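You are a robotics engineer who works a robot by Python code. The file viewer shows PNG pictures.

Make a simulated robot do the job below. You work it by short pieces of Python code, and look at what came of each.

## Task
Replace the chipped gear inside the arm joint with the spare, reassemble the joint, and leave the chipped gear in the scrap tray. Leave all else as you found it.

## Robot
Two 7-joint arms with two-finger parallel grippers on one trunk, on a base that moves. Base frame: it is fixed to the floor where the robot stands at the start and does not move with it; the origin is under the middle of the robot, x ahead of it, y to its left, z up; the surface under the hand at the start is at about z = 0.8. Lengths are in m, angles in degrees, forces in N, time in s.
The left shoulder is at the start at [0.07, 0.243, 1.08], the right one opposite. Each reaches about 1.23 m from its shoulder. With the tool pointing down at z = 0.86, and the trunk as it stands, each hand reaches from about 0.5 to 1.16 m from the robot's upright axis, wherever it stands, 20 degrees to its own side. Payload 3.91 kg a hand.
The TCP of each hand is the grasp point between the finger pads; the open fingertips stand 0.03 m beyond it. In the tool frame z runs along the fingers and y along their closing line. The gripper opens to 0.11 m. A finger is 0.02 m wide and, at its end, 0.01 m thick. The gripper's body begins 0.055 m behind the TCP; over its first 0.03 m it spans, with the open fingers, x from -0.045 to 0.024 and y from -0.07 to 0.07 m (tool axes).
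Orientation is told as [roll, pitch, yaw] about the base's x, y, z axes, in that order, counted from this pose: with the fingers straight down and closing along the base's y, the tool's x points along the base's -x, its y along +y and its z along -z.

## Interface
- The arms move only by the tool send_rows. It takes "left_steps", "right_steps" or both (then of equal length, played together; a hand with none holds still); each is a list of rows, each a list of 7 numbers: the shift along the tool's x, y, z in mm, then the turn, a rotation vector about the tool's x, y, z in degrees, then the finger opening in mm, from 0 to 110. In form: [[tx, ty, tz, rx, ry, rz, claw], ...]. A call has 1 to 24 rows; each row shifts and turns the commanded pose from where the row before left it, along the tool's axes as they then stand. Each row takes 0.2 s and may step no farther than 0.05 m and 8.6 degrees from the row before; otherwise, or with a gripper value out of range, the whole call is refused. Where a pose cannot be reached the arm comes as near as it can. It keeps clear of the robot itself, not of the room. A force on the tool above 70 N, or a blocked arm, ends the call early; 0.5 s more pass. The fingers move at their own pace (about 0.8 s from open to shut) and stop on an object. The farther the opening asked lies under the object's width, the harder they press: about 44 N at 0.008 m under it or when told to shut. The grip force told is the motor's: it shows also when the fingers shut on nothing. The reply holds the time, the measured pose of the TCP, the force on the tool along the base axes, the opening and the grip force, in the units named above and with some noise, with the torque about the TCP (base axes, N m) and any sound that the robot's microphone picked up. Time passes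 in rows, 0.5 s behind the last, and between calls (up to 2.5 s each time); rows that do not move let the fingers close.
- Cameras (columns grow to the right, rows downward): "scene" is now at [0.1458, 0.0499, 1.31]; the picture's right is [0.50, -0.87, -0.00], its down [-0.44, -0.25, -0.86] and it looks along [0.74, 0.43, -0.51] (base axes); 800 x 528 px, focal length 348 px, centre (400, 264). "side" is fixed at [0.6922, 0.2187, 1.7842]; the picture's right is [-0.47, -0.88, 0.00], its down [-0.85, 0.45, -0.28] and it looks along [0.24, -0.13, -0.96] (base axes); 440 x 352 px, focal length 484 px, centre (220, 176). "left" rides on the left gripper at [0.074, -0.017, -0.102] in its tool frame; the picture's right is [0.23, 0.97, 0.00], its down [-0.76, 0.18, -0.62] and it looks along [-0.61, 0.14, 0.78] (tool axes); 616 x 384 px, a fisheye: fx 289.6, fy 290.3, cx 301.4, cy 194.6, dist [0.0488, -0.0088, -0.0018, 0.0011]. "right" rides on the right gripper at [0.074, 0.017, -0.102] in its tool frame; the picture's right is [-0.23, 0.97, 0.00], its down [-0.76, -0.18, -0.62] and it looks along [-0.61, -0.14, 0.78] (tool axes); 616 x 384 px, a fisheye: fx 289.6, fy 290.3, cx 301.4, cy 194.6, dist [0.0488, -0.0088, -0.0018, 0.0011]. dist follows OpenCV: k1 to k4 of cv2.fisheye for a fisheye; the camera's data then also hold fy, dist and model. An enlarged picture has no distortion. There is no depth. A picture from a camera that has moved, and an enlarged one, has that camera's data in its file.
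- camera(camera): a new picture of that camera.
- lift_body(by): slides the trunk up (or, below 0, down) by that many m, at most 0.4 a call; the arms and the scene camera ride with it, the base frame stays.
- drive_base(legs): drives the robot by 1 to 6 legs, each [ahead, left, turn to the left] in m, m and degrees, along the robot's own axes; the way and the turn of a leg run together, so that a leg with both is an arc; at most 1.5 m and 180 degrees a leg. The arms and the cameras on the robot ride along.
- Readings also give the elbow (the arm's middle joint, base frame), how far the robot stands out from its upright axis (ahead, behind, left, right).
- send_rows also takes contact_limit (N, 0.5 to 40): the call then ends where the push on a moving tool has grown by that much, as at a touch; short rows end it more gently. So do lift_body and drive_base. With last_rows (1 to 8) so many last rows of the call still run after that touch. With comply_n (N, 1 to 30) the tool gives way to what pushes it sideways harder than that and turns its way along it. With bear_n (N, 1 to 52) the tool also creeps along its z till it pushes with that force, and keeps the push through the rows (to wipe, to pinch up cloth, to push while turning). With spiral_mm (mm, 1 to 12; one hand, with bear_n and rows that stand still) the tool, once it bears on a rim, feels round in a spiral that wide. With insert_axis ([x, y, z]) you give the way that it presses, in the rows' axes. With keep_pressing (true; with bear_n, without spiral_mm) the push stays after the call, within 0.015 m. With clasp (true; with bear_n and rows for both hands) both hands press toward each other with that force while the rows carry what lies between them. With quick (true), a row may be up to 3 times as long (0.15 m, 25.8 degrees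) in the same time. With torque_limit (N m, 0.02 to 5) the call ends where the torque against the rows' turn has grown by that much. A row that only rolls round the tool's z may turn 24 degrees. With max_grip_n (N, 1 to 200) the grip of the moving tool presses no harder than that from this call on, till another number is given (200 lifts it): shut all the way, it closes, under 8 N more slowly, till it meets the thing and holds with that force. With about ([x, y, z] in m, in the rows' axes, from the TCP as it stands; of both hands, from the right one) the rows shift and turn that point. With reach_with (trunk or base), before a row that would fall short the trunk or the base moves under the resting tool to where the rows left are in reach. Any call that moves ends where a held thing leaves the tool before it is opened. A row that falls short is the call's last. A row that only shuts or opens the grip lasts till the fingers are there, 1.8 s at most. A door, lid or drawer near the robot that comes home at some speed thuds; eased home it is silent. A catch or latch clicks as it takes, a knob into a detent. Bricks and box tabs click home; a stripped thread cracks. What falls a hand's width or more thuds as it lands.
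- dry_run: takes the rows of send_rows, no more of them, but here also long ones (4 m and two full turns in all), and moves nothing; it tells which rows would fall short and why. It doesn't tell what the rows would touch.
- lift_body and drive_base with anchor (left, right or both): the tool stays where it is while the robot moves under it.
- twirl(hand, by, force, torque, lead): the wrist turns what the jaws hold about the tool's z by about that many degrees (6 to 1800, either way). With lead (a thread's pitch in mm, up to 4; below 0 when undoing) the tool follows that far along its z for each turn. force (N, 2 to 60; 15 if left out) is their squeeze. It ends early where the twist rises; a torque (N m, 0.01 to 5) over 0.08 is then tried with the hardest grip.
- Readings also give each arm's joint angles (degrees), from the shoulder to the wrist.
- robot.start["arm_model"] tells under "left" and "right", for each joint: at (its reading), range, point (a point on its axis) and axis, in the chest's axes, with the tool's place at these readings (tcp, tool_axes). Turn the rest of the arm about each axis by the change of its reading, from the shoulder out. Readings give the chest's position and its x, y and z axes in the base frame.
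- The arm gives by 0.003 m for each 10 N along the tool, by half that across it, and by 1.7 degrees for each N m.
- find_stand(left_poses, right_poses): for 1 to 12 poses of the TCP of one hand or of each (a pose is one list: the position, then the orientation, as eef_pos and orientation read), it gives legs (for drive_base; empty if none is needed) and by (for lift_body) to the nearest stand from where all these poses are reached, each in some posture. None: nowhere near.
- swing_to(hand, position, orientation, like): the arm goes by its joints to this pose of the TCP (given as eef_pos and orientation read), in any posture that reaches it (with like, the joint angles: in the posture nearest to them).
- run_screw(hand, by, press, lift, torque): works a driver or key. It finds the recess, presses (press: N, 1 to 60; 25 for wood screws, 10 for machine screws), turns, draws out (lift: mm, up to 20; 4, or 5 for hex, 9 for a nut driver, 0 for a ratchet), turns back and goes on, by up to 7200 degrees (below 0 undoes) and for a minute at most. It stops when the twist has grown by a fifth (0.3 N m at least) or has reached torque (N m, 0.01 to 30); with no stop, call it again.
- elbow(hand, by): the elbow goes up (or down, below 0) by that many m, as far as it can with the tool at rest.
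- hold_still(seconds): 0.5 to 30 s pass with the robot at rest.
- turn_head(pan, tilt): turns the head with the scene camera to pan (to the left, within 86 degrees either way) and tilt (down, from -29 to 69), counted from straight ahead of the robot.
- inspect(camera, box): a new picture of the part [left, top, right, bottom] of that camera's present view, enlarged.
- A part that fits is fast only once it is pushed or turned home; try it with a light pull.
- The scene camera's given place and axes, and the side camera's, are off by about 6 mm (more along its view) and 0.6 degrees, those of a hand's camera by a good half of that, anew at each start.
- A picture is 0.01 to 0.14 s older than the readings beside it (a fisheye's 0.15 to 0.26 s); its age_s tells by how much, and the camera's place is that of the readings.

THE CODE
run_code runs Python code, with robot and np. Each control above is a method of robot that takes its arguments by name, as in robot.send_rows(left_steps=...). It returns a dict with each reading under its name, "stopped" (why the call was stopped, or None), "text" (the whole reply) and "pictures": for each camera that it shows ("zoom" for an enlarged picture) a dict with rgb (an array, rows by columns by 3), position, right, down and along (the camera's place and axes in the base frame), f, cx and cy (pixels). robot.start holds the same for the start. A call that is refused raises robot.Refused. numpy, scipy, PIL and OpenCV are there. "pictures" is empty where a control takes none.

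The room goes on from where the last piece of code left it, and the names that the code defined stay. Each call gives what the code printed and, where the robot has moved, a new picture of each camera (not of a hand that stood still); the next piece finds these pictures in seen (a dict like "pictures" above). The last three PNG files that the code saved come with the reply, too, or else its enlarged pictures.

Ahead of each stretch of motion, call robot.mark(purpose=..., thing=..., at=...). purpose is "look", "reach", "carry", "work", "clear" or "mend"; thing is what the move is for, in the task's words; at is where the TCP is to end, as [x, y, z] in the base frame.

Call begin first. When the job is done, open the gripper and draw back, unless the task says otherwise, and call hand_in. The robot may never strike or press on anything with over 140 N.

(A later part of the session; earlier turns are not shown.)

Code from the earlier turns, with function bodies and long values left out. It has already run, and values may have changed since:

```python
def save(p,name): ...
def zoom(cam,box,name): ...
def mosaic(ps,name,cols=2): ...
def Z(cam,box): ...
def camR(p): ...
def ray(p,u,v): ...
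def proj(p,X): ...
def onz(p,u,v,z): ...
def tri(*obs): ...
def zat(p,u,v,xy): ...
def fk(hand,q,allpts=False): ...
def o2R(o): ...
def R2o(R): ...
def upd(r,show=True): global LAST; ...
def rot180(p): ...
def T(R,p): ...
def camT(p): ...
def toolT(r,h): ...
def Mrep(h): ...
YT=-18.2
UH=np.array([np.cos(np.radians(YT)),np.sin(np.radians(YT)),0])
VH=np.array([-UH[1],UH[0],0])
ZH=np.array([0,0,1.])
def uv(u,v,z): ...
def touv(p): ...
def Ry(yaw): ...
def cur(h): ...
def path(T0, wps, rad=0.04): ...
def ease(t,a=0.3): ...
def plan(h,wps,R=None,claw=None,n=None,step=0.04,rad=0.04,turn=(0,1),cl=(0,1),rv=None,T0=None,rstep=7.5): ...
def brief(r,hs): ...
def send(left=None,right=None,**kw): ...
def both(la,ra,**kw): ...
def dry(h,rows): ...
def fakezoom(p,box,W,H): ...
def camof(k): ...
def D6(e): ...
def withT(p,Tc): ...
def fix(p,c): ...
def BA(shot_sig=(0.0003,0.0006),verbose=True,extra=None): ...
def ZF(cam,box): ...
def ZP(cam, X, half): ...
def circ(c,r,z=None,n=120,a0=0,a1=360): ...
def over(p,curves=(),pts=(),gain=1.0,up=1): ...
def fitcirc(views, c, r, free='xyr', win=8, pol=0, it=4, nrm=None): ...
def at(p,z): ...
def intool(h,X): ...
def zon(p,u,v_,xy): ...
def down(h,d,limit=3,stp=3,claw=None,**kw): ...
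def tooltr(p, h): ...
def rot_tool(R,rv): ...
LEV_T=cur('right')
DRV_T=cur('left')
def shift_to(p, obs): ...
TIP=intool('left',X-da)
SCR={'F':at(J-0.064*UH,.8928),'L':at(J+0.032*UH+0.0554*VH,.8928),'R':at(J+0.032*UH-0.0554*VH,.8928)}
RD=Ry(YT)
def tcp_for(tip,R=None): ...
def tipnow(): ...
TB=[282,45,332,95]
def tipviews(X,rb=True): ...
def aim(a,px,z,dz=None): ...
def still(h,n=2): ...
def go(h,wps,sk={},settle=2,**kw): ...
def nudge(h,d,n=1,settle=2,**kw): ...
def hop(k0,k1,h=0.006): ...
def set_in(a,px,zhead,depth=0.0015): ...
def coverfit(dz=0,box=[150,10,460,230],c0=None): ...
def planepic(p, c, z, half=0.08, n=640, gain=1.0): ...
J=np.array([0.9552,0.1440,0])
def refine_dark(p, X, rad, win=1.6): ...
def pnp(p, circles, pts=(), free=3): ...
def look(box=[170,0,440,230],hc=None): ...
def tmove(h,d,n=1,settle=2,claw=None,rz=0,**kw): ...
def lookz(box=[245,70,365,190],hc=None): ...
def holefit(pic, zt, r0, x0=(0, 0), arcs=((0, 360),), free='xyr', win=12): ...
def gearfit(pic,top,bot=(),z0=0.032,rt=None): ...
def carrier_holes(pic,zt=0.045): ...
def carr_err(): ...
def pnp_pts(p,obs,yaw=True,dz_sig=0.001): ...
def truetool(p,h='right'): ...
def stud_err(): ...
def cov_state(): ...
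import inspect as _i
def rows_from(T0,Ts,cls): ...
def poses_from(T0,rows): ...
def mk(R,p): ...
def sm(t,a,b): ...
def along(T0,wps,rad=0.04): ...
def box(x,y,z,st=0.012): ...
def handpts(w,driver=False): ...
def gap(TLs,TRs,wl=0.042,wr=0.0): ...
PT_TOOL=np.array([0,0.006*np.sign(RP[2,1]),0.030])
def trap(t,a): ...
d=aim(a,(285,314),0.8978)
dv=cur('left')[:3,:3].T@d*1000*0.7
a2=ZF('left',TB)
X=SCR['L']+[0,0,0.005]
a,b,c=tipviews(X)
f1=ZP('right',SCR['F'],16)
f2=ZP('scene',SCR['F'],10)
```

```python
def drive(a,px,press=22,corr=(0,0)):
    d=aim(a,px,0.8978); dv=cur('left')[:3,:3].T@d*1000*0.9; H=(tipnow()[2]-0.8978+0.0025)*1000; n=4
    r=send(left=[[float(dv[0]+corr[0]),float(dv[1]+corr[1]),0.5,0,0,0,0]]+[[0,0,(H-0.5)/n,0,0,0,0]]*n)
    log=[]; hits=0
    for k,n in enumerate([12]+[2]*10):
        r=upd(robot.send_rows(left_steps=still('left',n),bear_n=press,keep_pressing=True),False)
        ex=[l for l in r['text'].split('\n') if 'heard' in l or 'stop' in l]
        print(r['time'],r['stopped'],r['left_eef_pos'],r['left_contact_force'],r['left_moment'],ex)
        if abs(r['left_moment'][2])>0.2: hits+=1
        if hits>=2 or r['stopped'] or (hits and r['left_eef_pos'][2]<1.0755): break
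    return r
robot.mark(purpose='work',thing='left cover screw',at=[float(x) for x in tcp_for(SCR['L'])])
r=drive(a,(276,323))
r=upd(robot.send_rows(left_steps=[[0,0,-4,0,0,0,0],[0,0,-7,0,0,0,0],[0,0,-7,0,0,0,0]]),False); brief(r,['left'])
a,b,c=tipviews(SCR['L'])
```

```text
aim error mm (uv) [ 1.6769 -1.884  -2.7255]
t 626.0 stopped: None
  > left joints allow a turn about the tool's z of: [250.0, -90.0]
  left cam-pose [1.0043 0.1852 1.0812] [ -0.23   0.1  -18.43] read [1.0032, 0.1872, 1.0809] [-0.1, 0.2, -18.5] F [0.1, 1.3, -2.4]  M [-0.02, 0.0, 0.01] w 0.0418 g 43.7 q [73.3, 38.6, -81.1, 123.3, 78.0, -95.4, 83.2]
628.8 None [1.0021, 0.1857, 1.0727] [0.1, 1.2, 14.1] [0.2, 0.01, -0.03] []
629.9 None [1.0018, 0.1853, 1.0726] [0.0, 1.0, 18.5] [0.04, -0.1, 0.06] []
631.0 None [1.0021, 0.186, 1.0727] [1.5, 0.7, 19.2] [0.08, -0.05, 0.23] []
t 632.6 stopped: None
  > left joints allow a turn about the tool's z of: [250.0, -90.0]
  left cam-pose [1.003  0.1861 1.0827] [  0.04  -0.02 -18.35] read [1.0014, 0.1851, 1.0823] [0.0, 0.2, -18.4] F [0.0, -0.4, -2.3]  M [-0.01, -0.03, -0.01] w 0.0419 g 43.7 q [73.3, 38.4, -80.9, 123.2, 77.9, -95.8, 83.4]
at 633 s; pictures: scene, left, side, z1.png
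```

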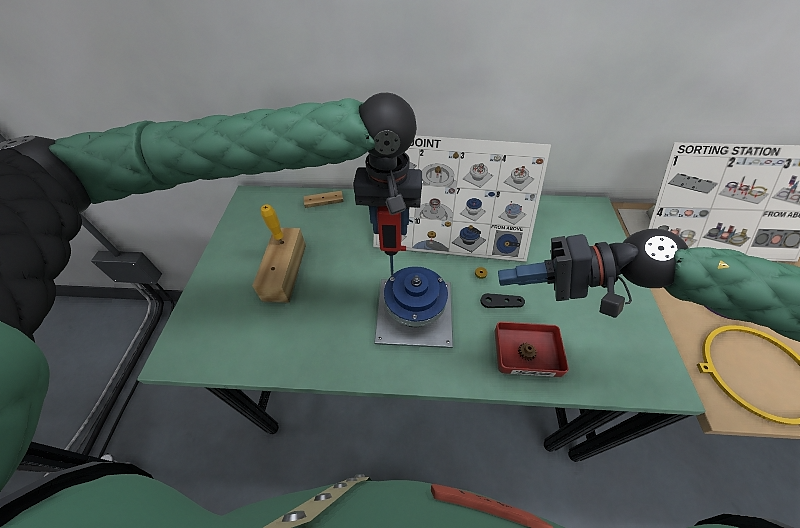

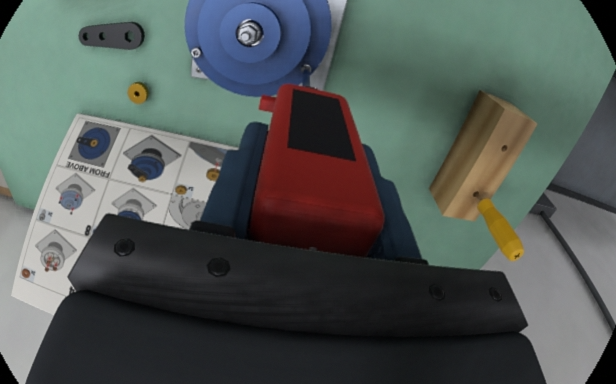

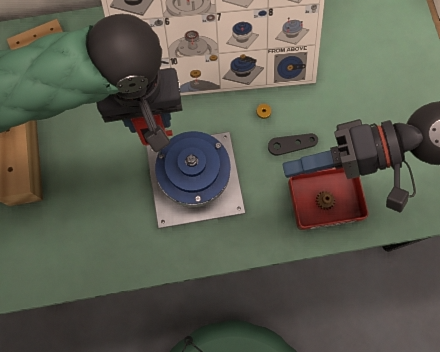

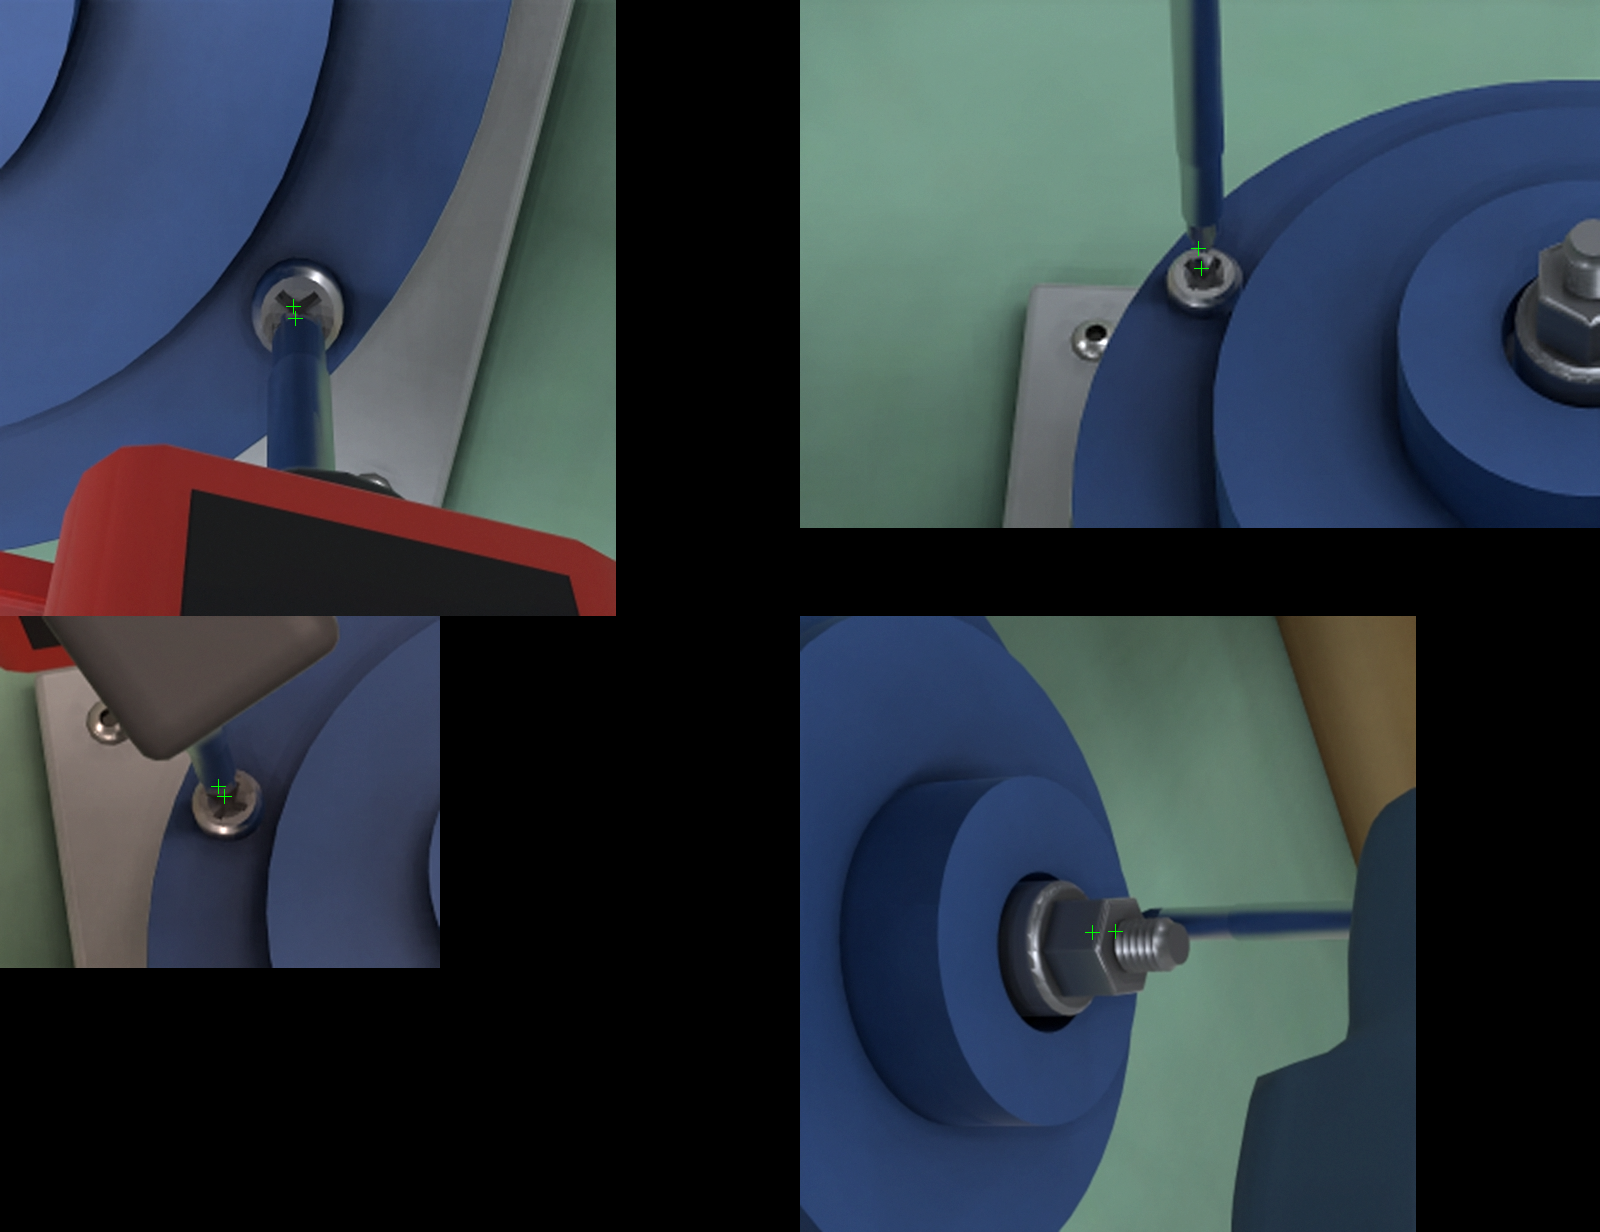

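```python
X=SCR['R']+[0,0,0.005]
print(gap([mk(RD,tcp_for(SCR['R']+[0,0,z])) for z in(-0.004,0.01,0.04)],[cur('right')]*3))
robot.mark(purpose='reach',thing='right cover screw',at=[float(x) for x in tcp_for(X+[0,0,.006])])
r=hop('L','R',0.012)
a,b,c=tipviews(X)
```

```text
[0.0816 0.0816 0.0819]
t 635.1 stopped: None
  > left joints allow a turn about the tool's z of: [260.0, -90.0]
  left cam-pose [0.9693 0.0794 1.0888] [  0.08  -0.08 -18.32] read [0.9668, 0.08, 1.0887] [0.0, 0.2, -18.4] F [0.5, 0.0, -3.3] [-0.12, -0.11, -3.51] M [0.02, -0.01, 0.03] w 0.0419 g 43.7 q [73.9, 25.8, -81.5, 117.2, 77.3, -97.6, 89.6]
at 635 s; pictures: scene, left, side, z1.png
```

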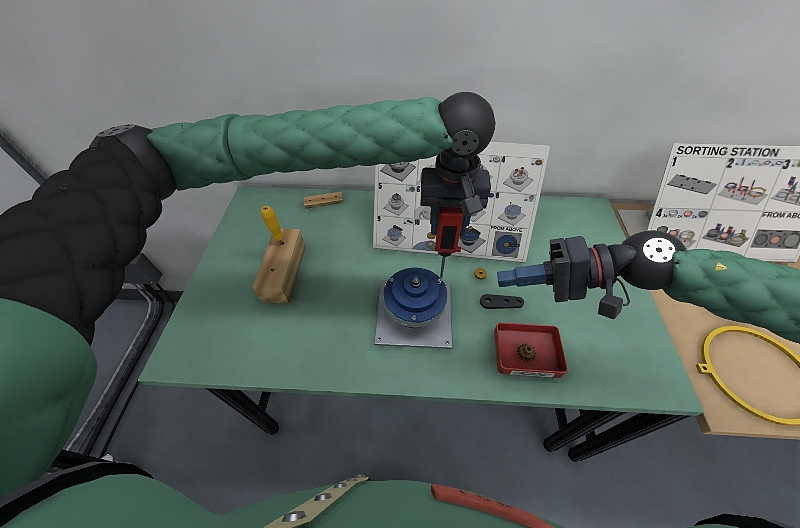

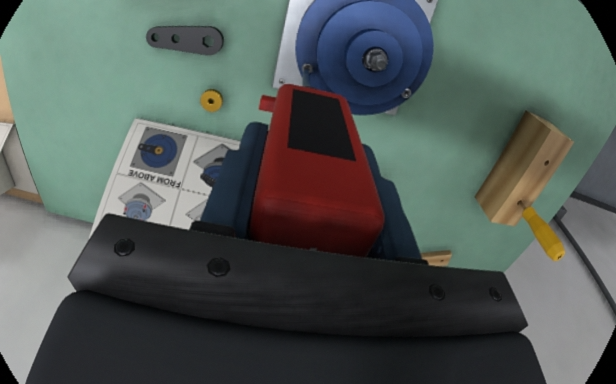

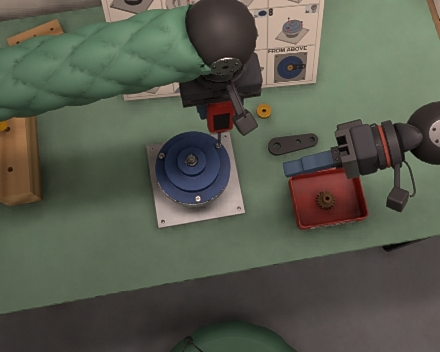

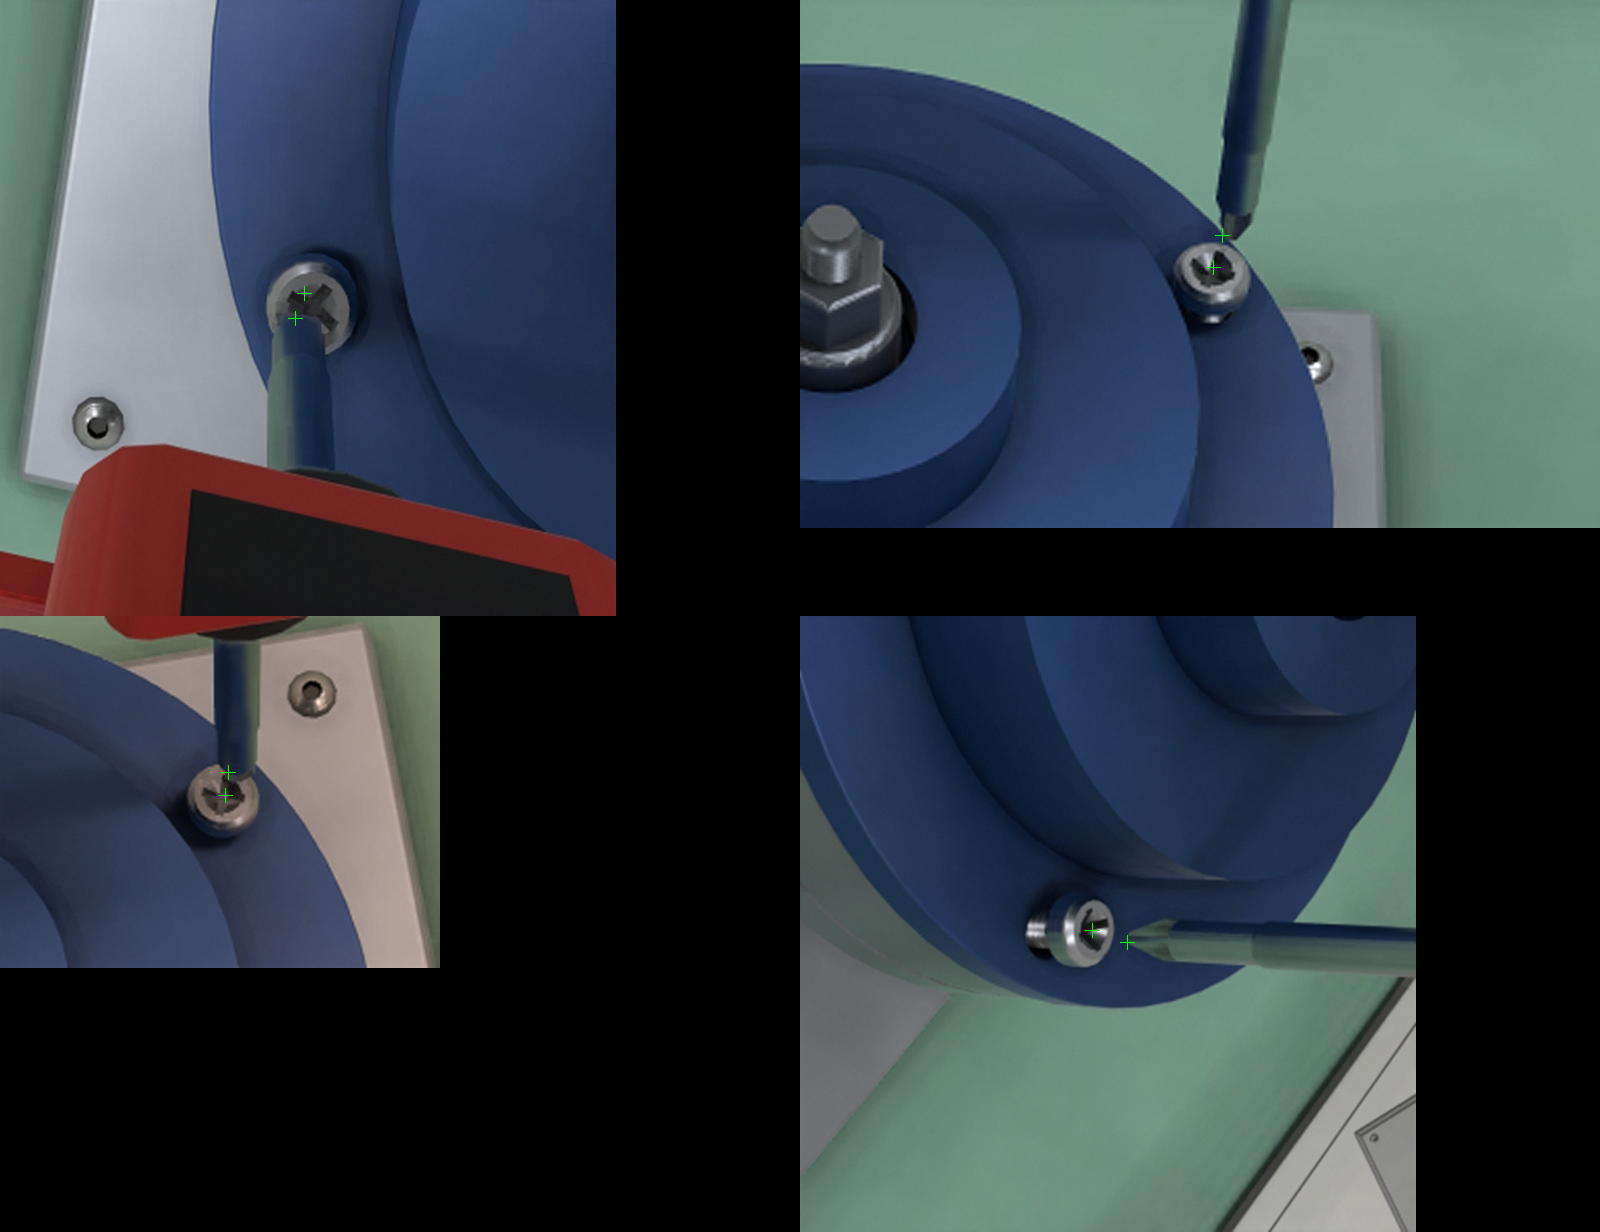

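```python
robot.mark(purpose='work',thing='right cover screw',at=[float(x) for x in tcp_for(SCR['R'])])
r=drive(a,(310,310))
r=upd(robot.send_rows(left_steps=[[0,0,-4,0,0,0,0],[0,0,-8,0,0,0,0],[0,0,-8,0,0,0,0]]),False); brief(r,['left'])
a,b,c=tipviews(SCR['R'])
```

```text
aim error mm (uv) [ 0.2094  1.9513 -5.9792]
t 636.3 stopped: None
  > left joints allow a turn about the tool's z of: [260.0, -90.0]
  left cam-pose [0.9684 0.0815 1.081 ] [  0.02   0.06 -18.29] read [0.9679, 0.0813, 1.0812] [0.0, 0.2, -18.4] F [0.7, 0.1, -3.5]  M [-0.02, 0.01, -0.02] w 0.0419 g 44.1 q [73.9, 26.1, -82.2, 117.3, 77.0, -96.9, 89.6]
639.1 None [0.9693, 0.0798, 1.0731] [0.0, 0.8, 15.0] [0.15, -0.04, 0.0] []
640.1 None [0.9687, 0.0804, 1.0717] [0.6, 1.2, 18.8] [0.13, -0.07, 0.62] []
t 641.7 stopped: None
  > left joints allow a turn about the tool's z of: [260.0, -90.0]
  left cam-pose [0.9701 0.0812 1.0853] [  0.11   0.16 -18.13] read [0.9691, 0.081, 1.0835] [0.1, 0.3, -18.3] F [-0.2, 0.2, -3.7]  M [-0.02, -0.03, -0.02] w 0.0419 g 43.5 q [73.8, 26.0, -81.8, 117.0, 77.3, -97.3, 89.6]
at 642 s; pictures: scene, left, side, z1.png
```

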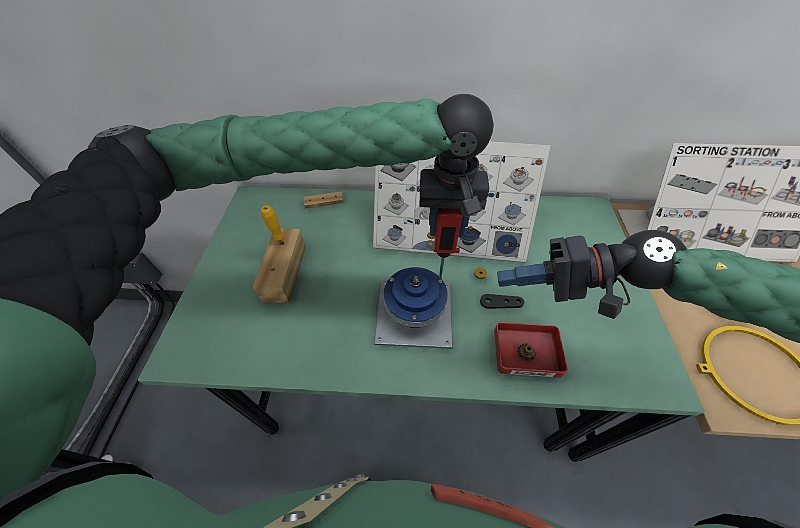

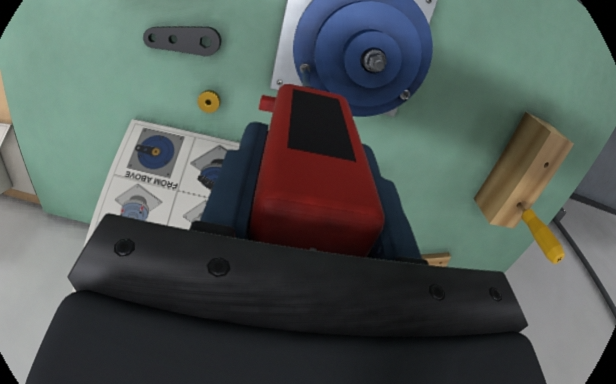

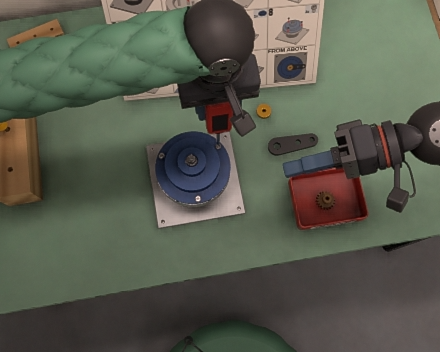

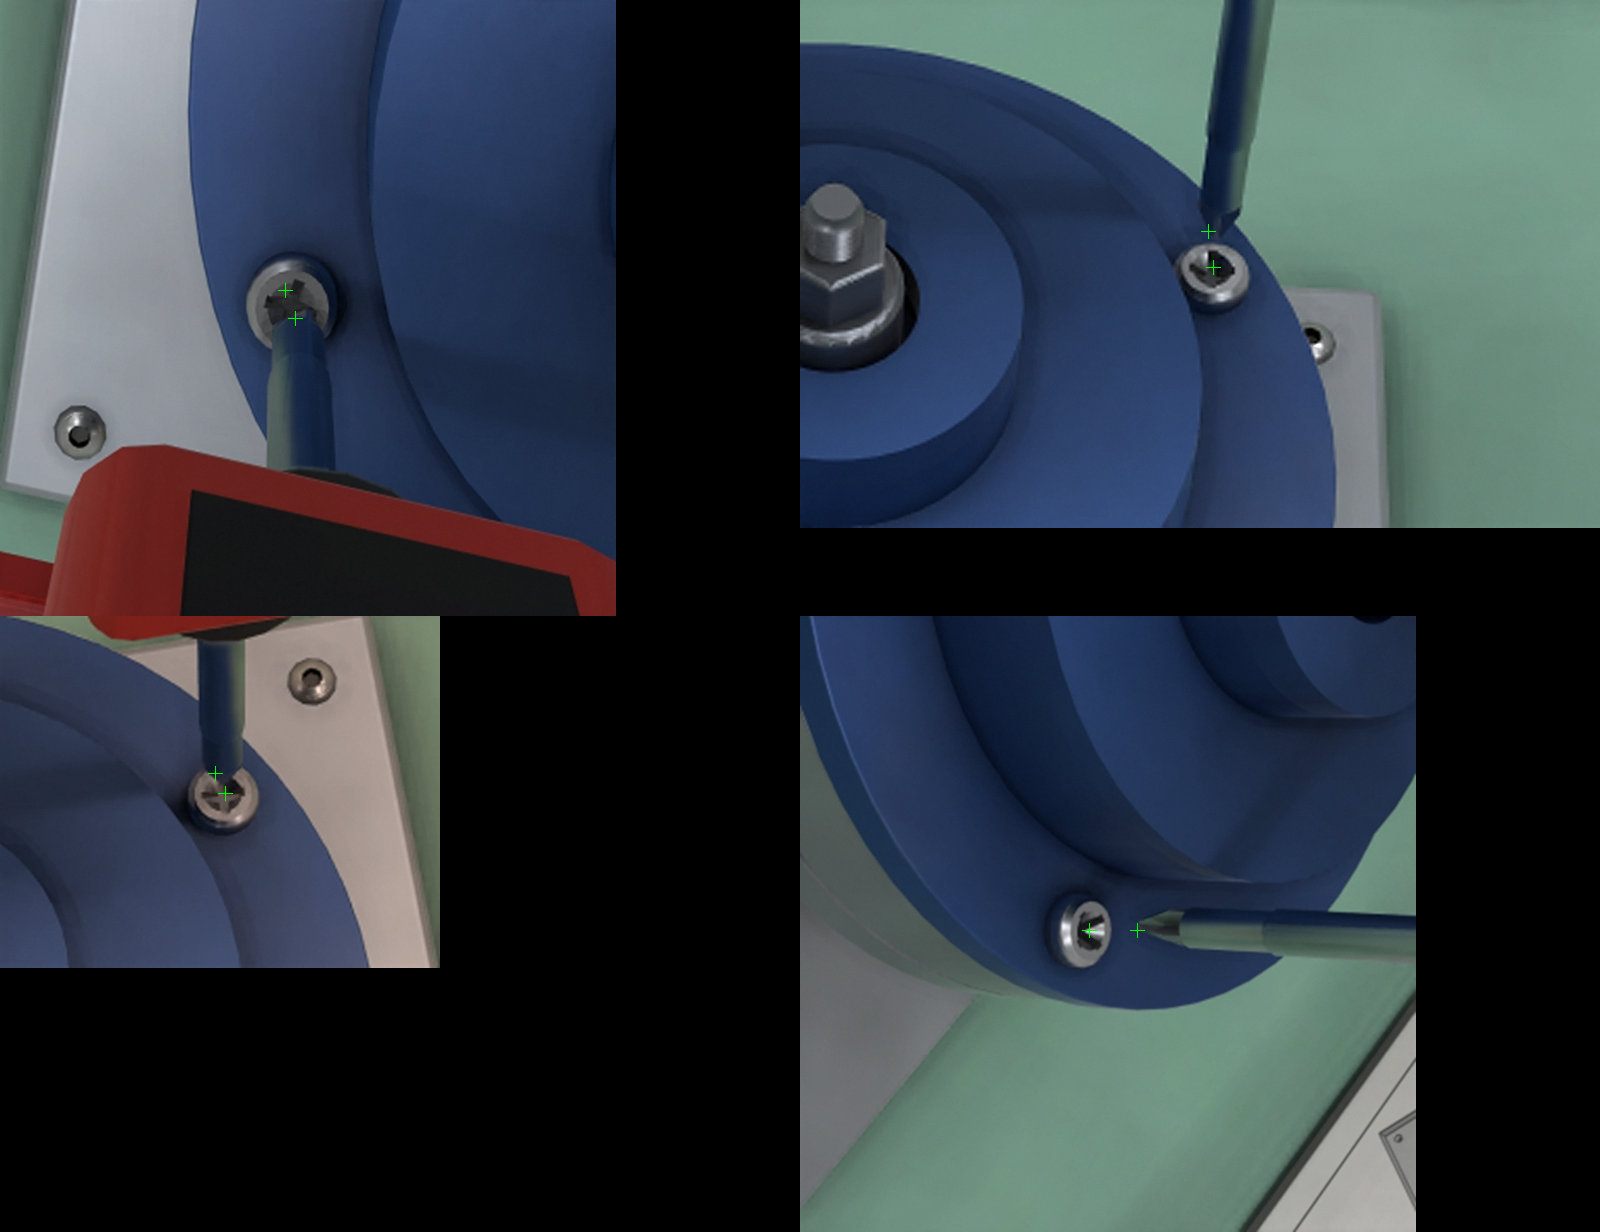

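```python
G=globals()
for k,v in list(G.items()):
    if isinstance(v,dict) and 'rgb' in v: print(k,v['rgb'].shape,np.round(v['position'],3),round(v['f']),v.get('time'),end=' | ')
ims=[]
for k in 'FLR':
    ims.append(planepic(ZP('scene',SCR[k],8),SCR[k],0.012) if False else over(ZP('scene',SCR[k],8),gain=1.3))
mosaic(ims,'z1.png',2)
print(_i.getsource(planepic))
```

```text
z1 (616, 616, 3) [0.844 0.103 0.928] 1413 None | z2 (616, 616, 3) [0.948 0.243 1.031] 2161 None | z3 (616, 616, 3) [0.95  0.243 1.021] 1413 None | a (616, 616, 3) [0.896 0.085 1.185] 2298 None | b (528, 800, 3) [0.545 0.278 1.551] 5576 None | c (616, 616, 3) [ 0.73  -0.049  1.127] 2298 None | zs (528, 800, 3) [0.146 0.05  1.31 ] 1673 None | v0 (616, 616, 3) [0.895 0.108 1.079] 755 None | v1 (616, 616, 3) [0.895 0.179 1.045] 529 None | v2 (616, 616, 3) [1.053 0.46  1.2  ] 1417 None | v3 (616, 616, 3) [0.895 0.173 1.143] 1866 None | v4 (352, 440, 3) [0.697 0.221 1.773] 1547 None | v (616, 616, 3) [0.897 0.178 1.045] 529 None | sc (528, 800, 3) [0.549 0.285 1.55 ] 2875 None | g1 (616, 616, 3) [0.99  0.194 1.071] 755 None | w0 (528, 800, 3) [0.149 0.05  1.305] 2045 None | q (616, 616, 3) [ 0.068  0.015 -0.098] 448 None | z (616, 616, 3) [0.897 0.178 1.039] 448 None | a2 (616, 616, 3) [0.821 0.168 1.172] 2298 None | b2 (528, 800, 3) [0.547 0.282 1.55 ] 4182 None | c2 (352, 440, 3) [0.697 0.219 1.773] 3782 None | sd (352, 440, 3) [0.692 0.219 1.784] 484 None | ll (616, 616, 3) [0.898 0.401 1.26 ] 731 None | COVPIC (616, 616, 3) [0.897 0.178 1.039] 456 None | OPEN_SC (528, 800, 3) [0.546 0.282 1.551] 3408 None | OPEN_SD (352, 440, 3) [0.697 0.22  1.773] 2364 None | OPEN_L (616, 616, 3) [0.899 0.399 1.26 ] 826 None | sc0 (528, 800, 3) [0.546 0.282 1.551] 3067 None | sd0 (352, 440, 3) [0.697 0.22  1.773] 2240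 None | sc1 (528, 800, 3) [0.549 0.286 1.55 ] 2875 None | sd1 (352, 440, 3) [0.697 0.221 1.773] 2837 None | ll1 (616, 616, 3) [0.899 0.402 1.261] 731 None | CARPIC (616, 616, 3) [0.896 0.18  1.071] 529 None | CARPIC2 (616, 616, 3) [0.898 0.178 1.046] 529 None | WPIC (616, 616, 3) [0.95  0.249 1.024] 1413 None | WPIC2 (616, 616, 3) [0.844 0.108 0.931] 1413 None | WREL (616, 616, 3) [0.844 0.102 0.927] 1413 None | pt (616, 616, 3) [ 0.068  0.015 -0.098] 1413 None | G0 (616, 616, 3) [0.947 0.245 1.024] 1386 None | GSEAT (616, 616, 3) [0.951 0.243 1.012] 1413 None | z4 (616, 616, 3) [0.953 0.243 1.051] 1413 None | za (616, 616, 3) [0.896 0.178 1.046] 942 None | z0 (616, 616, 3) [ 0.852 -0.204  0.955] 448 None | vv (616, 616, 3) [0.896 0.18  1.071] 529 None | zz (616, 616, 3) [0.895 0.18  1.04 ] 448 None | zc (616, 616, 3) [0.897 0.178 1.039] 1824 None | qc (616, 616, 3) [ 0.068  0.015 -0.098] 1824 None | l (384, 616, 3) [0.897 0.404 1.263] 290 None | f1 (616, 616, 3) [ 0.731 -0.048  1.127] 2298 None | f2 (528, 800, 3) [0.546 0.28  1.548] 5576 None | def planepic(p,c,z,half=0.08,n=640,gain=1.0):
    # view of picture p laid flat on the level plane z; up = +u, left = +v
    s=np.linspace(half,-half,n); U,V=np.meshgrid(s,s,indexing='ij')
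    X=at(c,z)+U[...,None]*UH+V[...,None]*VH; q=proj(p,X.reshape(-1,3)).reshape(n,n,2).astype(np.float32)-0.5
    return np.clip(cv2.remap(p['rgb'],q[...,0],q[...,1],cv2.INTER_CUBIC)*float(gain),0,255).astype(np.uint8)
at 642 s; pictures: z1.png
```

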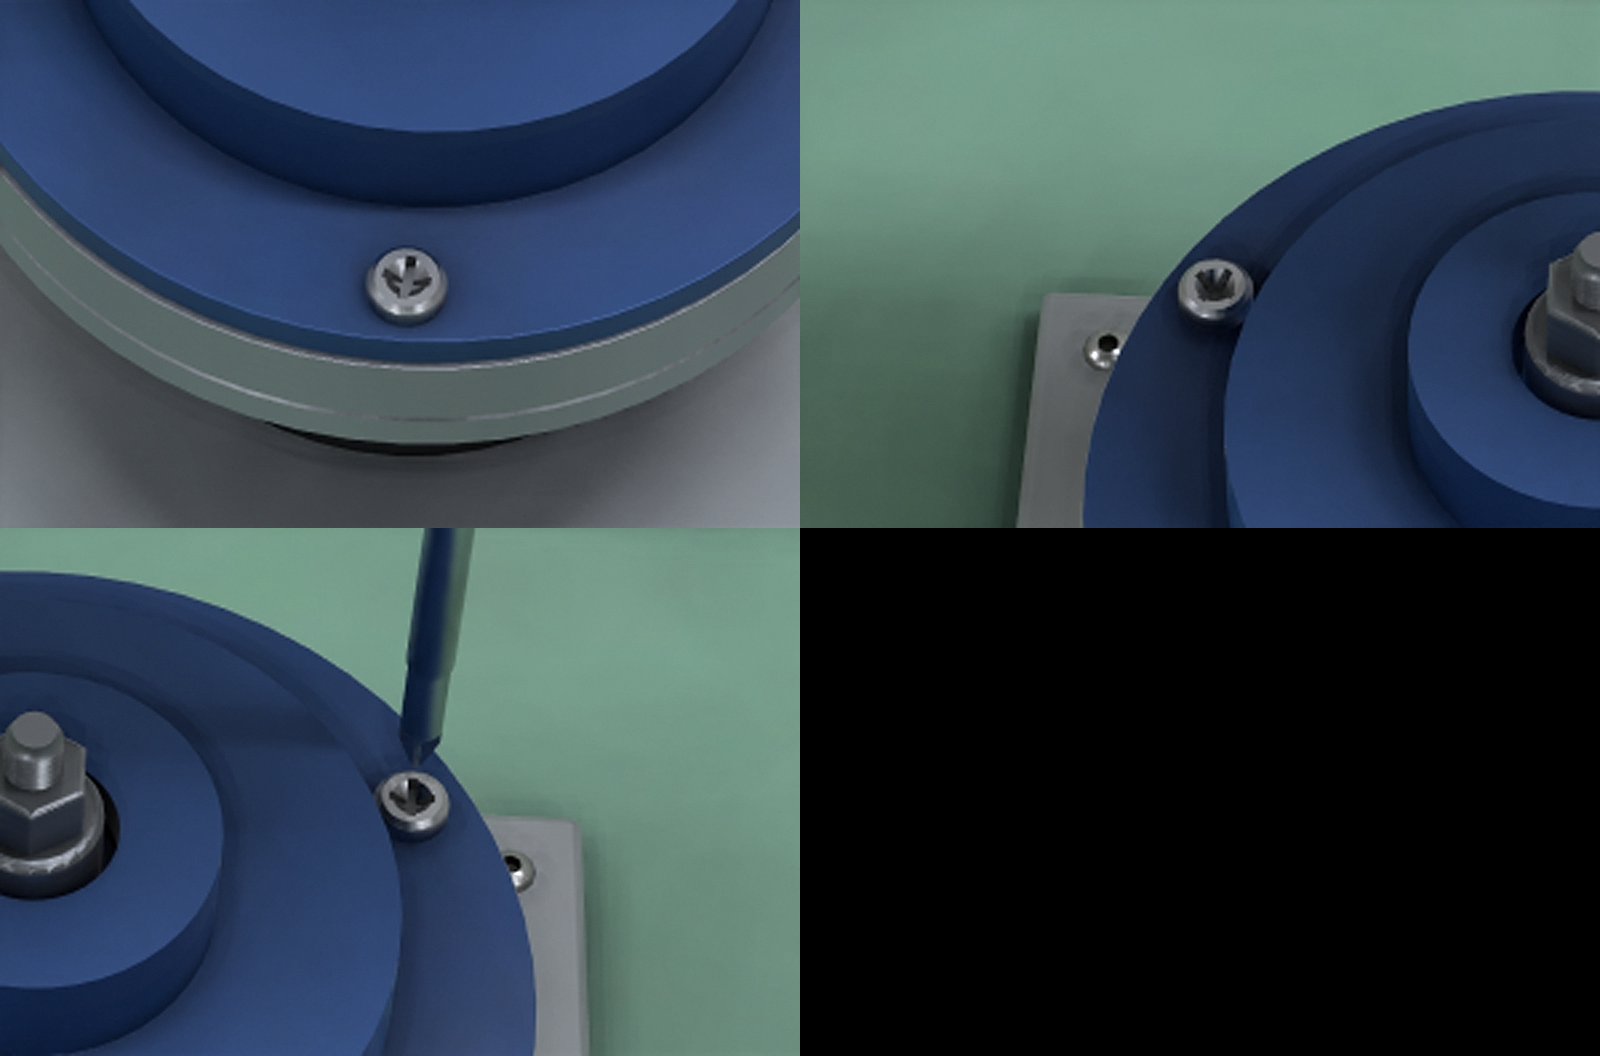

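```python
TL0=cur('left'); TRp=cur('right'); FT=(TRp@np.r_[PT_TOOL,1])[:3]; print(touv(FT))
pre=FT+VH*0.040+ZH*0.0795
wps=[at(TL0[:3,3],1.125),pre+VH*0.03,pre]
rows=plan('left',wps,R=RD,rad=[0.025,0.022],step=0.025); print(len(rows))
g=gap(poses_from(TL0,rows),[TRp]*len(rows)); print((g*1000).round(0))
assert g.min()>0.015
robot.mark(purpose='reach',thing="the driver's direction bar",at=[float(x) for x in pre])
r=send(left=rows)
TL=cur('left'); end=FT+VH*0.0208+ZH*0.0795; d=end-TL[:3,3]; print(touv(d))
robot.mark(purpose='work',thing="the driver's direction bar",at=[float(x) for x in end])
dv=TL[:3,:3].T@d*1000
r=send(left=[[float(x) for x in dv*f]+[0,0,0,0] for f in [.2,.2,.1,.1,.1,.1,.1,.1]]+still('left',1),contact_limit=12)
BAR=(cur('left')@np.r_[0,0,0.081,1])[:3]
a=ZP('scene',BAR,30); c=ZP('right',BAR-VH*0.021,70)
mosaic([over(x,pts=[FT],gain=1.4) for x in(a,c)],'z1.png',2)
```

```text
[0.778  0.3004 1.0789]
11
[83. 83. 81. 75. 71. 57. 51. 46. 32. 22. 18.]
t 644.3 stopped: None
  > left joints allow a turn about the tool's z of: [270.0, -60.0]
  left cam-pose [0.8444 0.0799 1.1565] [  0.     0.01 -18.06] read [0.8452, 0.0804, 1.1558] [0.1, 0.2, -18.3] F [0.3, 0.4, -3.0]  M [0.0, 0.0, -0.03] w 0.0419 g 44.2 q [80.1, 20.2, -82.2, 127.9, 85.0, -99.1, 107.0]
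[ 0.0008 -0.0185  0.0019]
t 646.3 stopped: None
  > left joints allow a turn about the tool's z of: [270.0, -60.0]
  > heard: click
  left cam-pose [0.8404 0.0618 1.158 ] [  0.12   0.03 -18.05] read [0.8378, 0.0625, 1.1588] [0.2, 0.1, -18.2] F [0.7, -0.8, -3.3]  M [0.04, -0.03, -0.01] w 0.0419 g 43.9 q [80.4, 18.1, -82.2, 126.2, 85.0, -99.3, 107.6]
at 646 s; pictures: scene, left, side, z1.png
```

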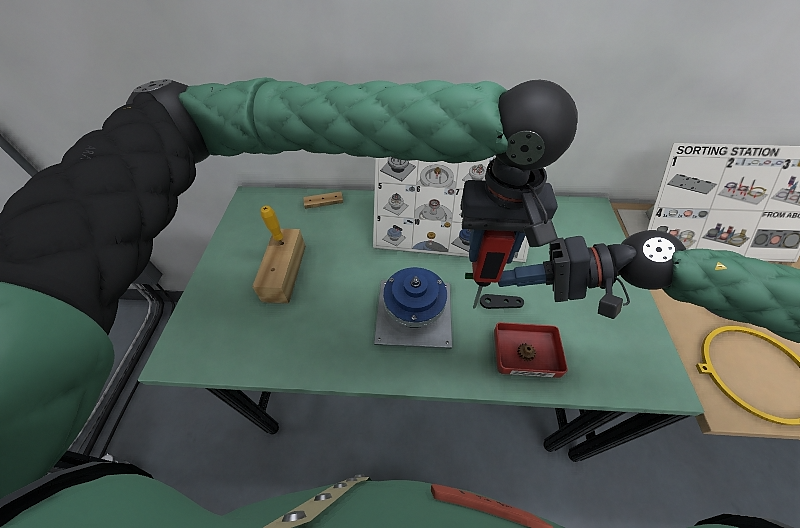

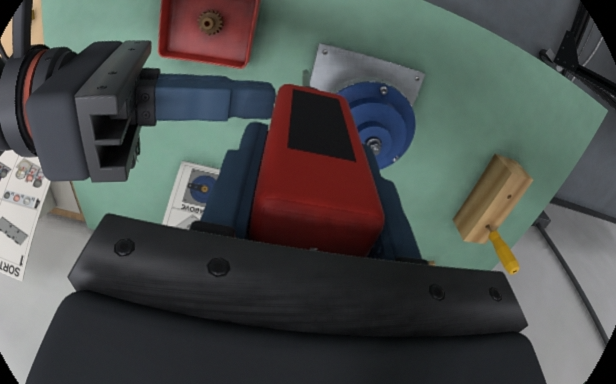

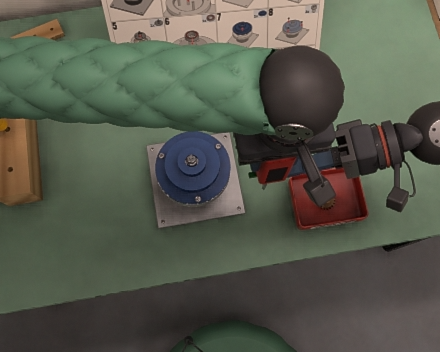

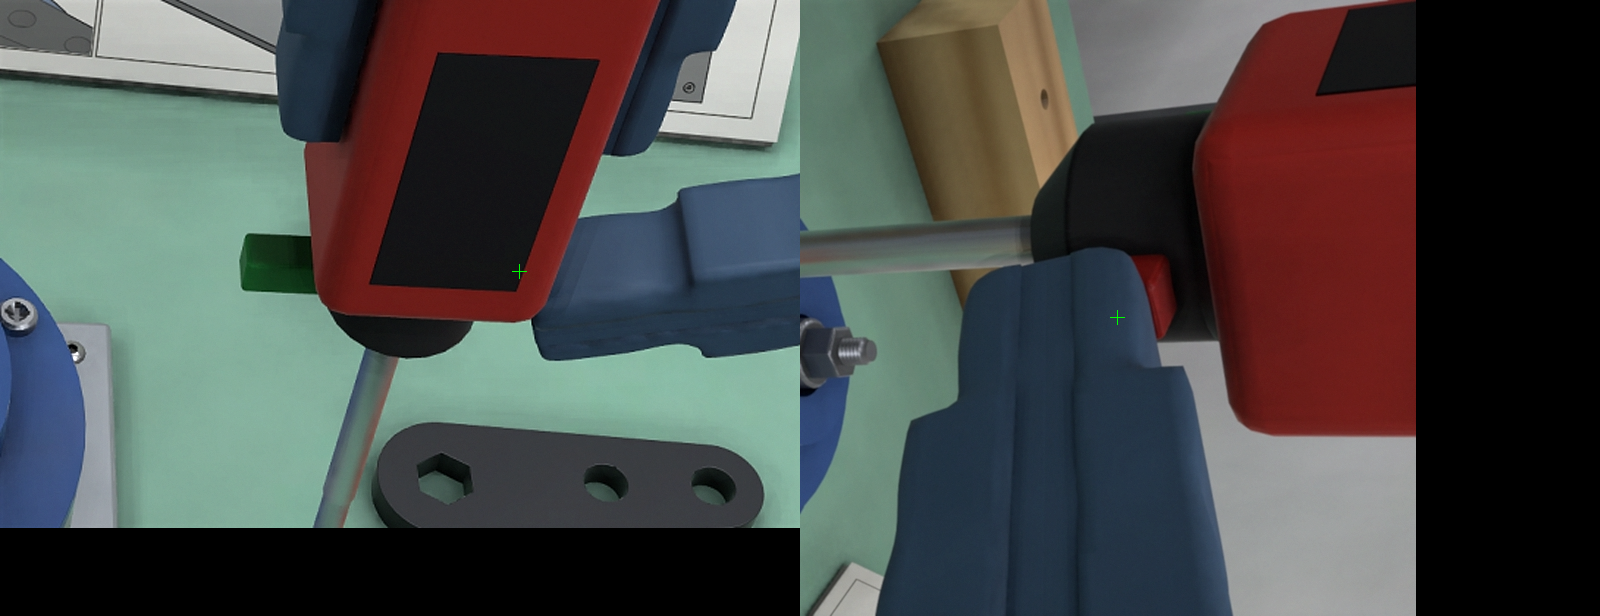

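```python
LH=at(LEV_T[:3,3],0.810)
ims=[]
for cam,h in(('scene',30),('side',35)):
    p=ZP(cam,LH-VH*0.03,h); ims.append(planepic(p,LH-VH*0.03,0.8095,half=0.06,n=520,gain=1.8))
p=ZP('scene',at(J,0.941),8); ims.append(planepic(p,J,0.941,half=0.02,n=520,gain=1.3))
p=ZP('side',at(J,0.941),14); ims.append(planepic(p,J,0.941,half=0.02,n=520,gain=1.3))
DH=np.array([1.1226,0.457,0.870])
p=ZP('scene',DH,10); ims.append(planepic(p,DH,0.870,half=0.02,n=520,gain=1.3))
p=ZP('side',DH,14); ims.append(planepic(p,DH,0.870,half=0.02,n=520,gain=1.3))
for im in ims:
    im[260,:]=(0,255,0); im[:,260]=(0,255,0)
mosaic(ims,'z1.png',3)
print(touv(LH),touv(DH))
```

```text
[0.9028 0.2506 0.81  ] [0.9237 0.7848 0.87  ]
at 646 s; pictures: z1.png
```

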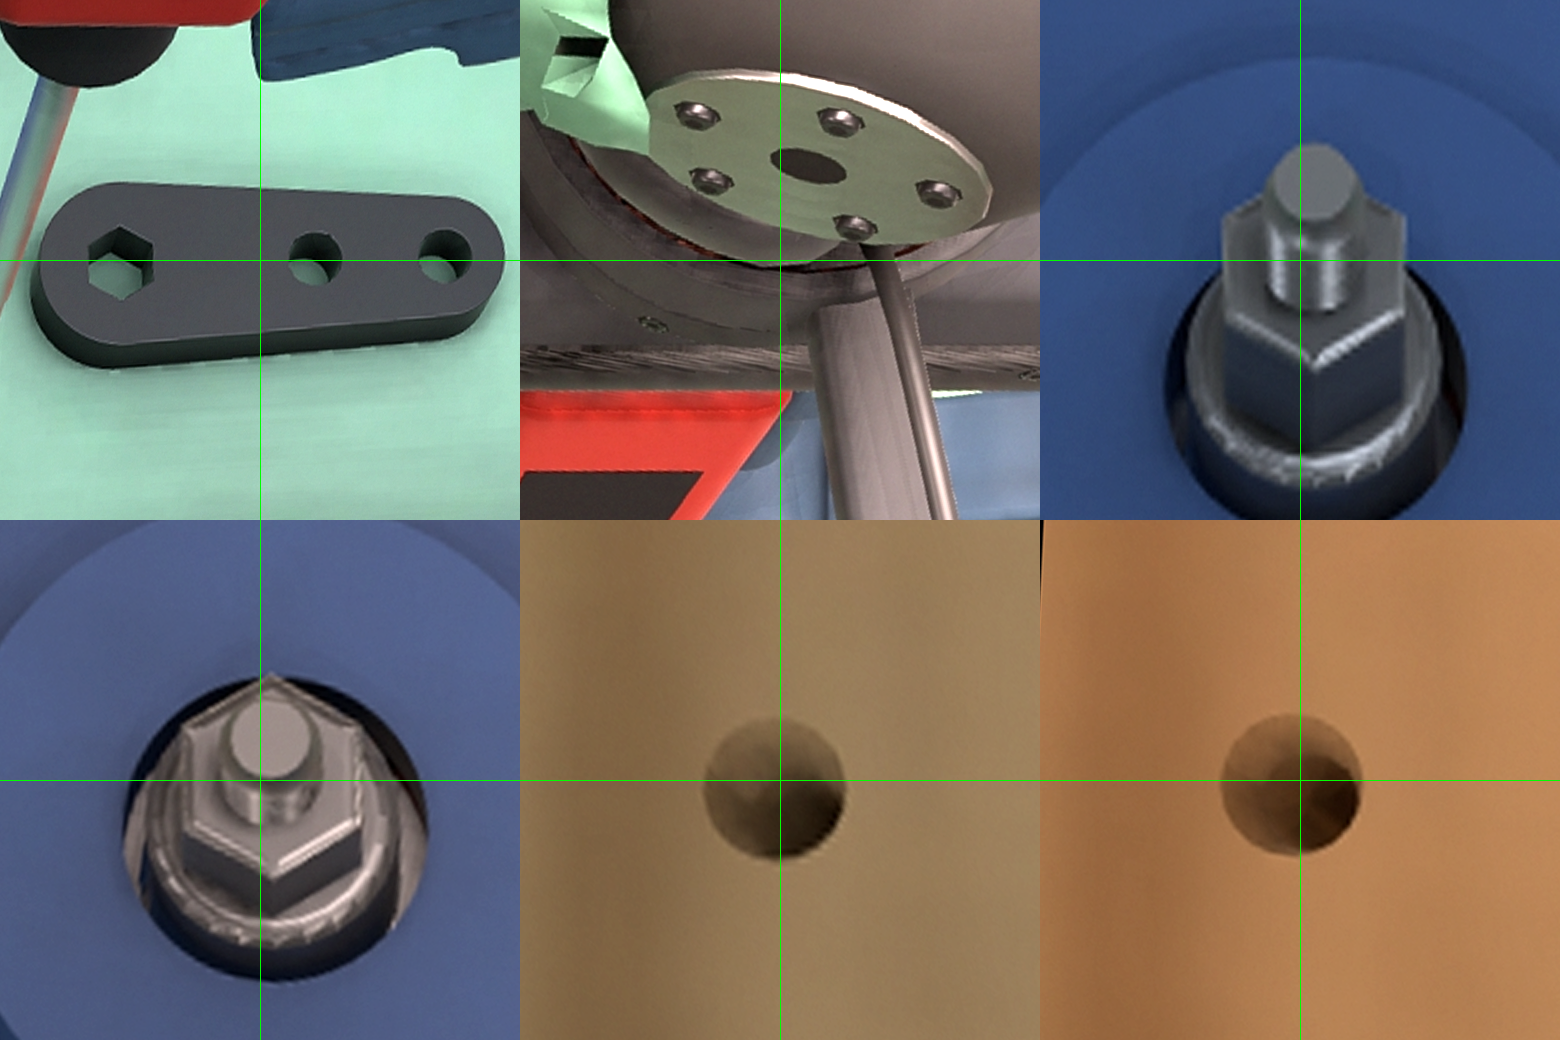

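```python
DH=np.array([1.1226,0.457,0.870])-UH*0.0004+VH*0.0006
RDv=Ry(YT+1.3)
TL0=cur('left'); end=tcp_for(DH+[0,0,0.007],RDv)
wps=[TL0[:3,3]+VH*0.10+UH*0.01,at(end,1.15),end]
rows=plan('left',wps,R=RDv,rad=[0.05,0.06],step=0.045); print(len(rows))
Ts=poses_from(TL0,rows); print(np.array([touv((x@np.r_[TIP,1])[:3]) for x in Ts[::2]]).round(3))
robot.mark(purpose='carry',thing='electric driver, back to its block',at=[float(x) for x in DRV_T[:3,3]])
r=send(left=rows+still('left',3))
a,b,c=tipviews(DH,rb=False)
```

```text
18
[[0.779 0.326 0.973]
 [0.782 0.358 0.973]
 [0.792 0.422 0.973]
 [0.82  0.505 0.971]
 [0.85  0.588 0.969]
 [0.881 0.67  0.967]
 [0.911 0.751 0.963]
 [0.923 0.785 0.914]
 [0.923 0.785 0.881]]
t 651.3 stopped: None
  > left joints allow a turn about the tool's z of: [220.0, -120.0]
  left cam-pose [1.1212 0.4564 1.061 ] [ -0.25  -0.15 -16.7 ] read [1.1202, 0.4567, 1.0613] [-0.2, -0.2, -16.8] F [-0.5, -0.1, -3.4] [-0.04, -0.13, -3.0] M [0.02, 0.01, -0.01] w 0.0419 g 44.4 q [71.9, 68.2, -81.0, 122.0, 80.0, -86.5, 55.3]
at 651 s; pictures: scene, left, side, z1.png
```

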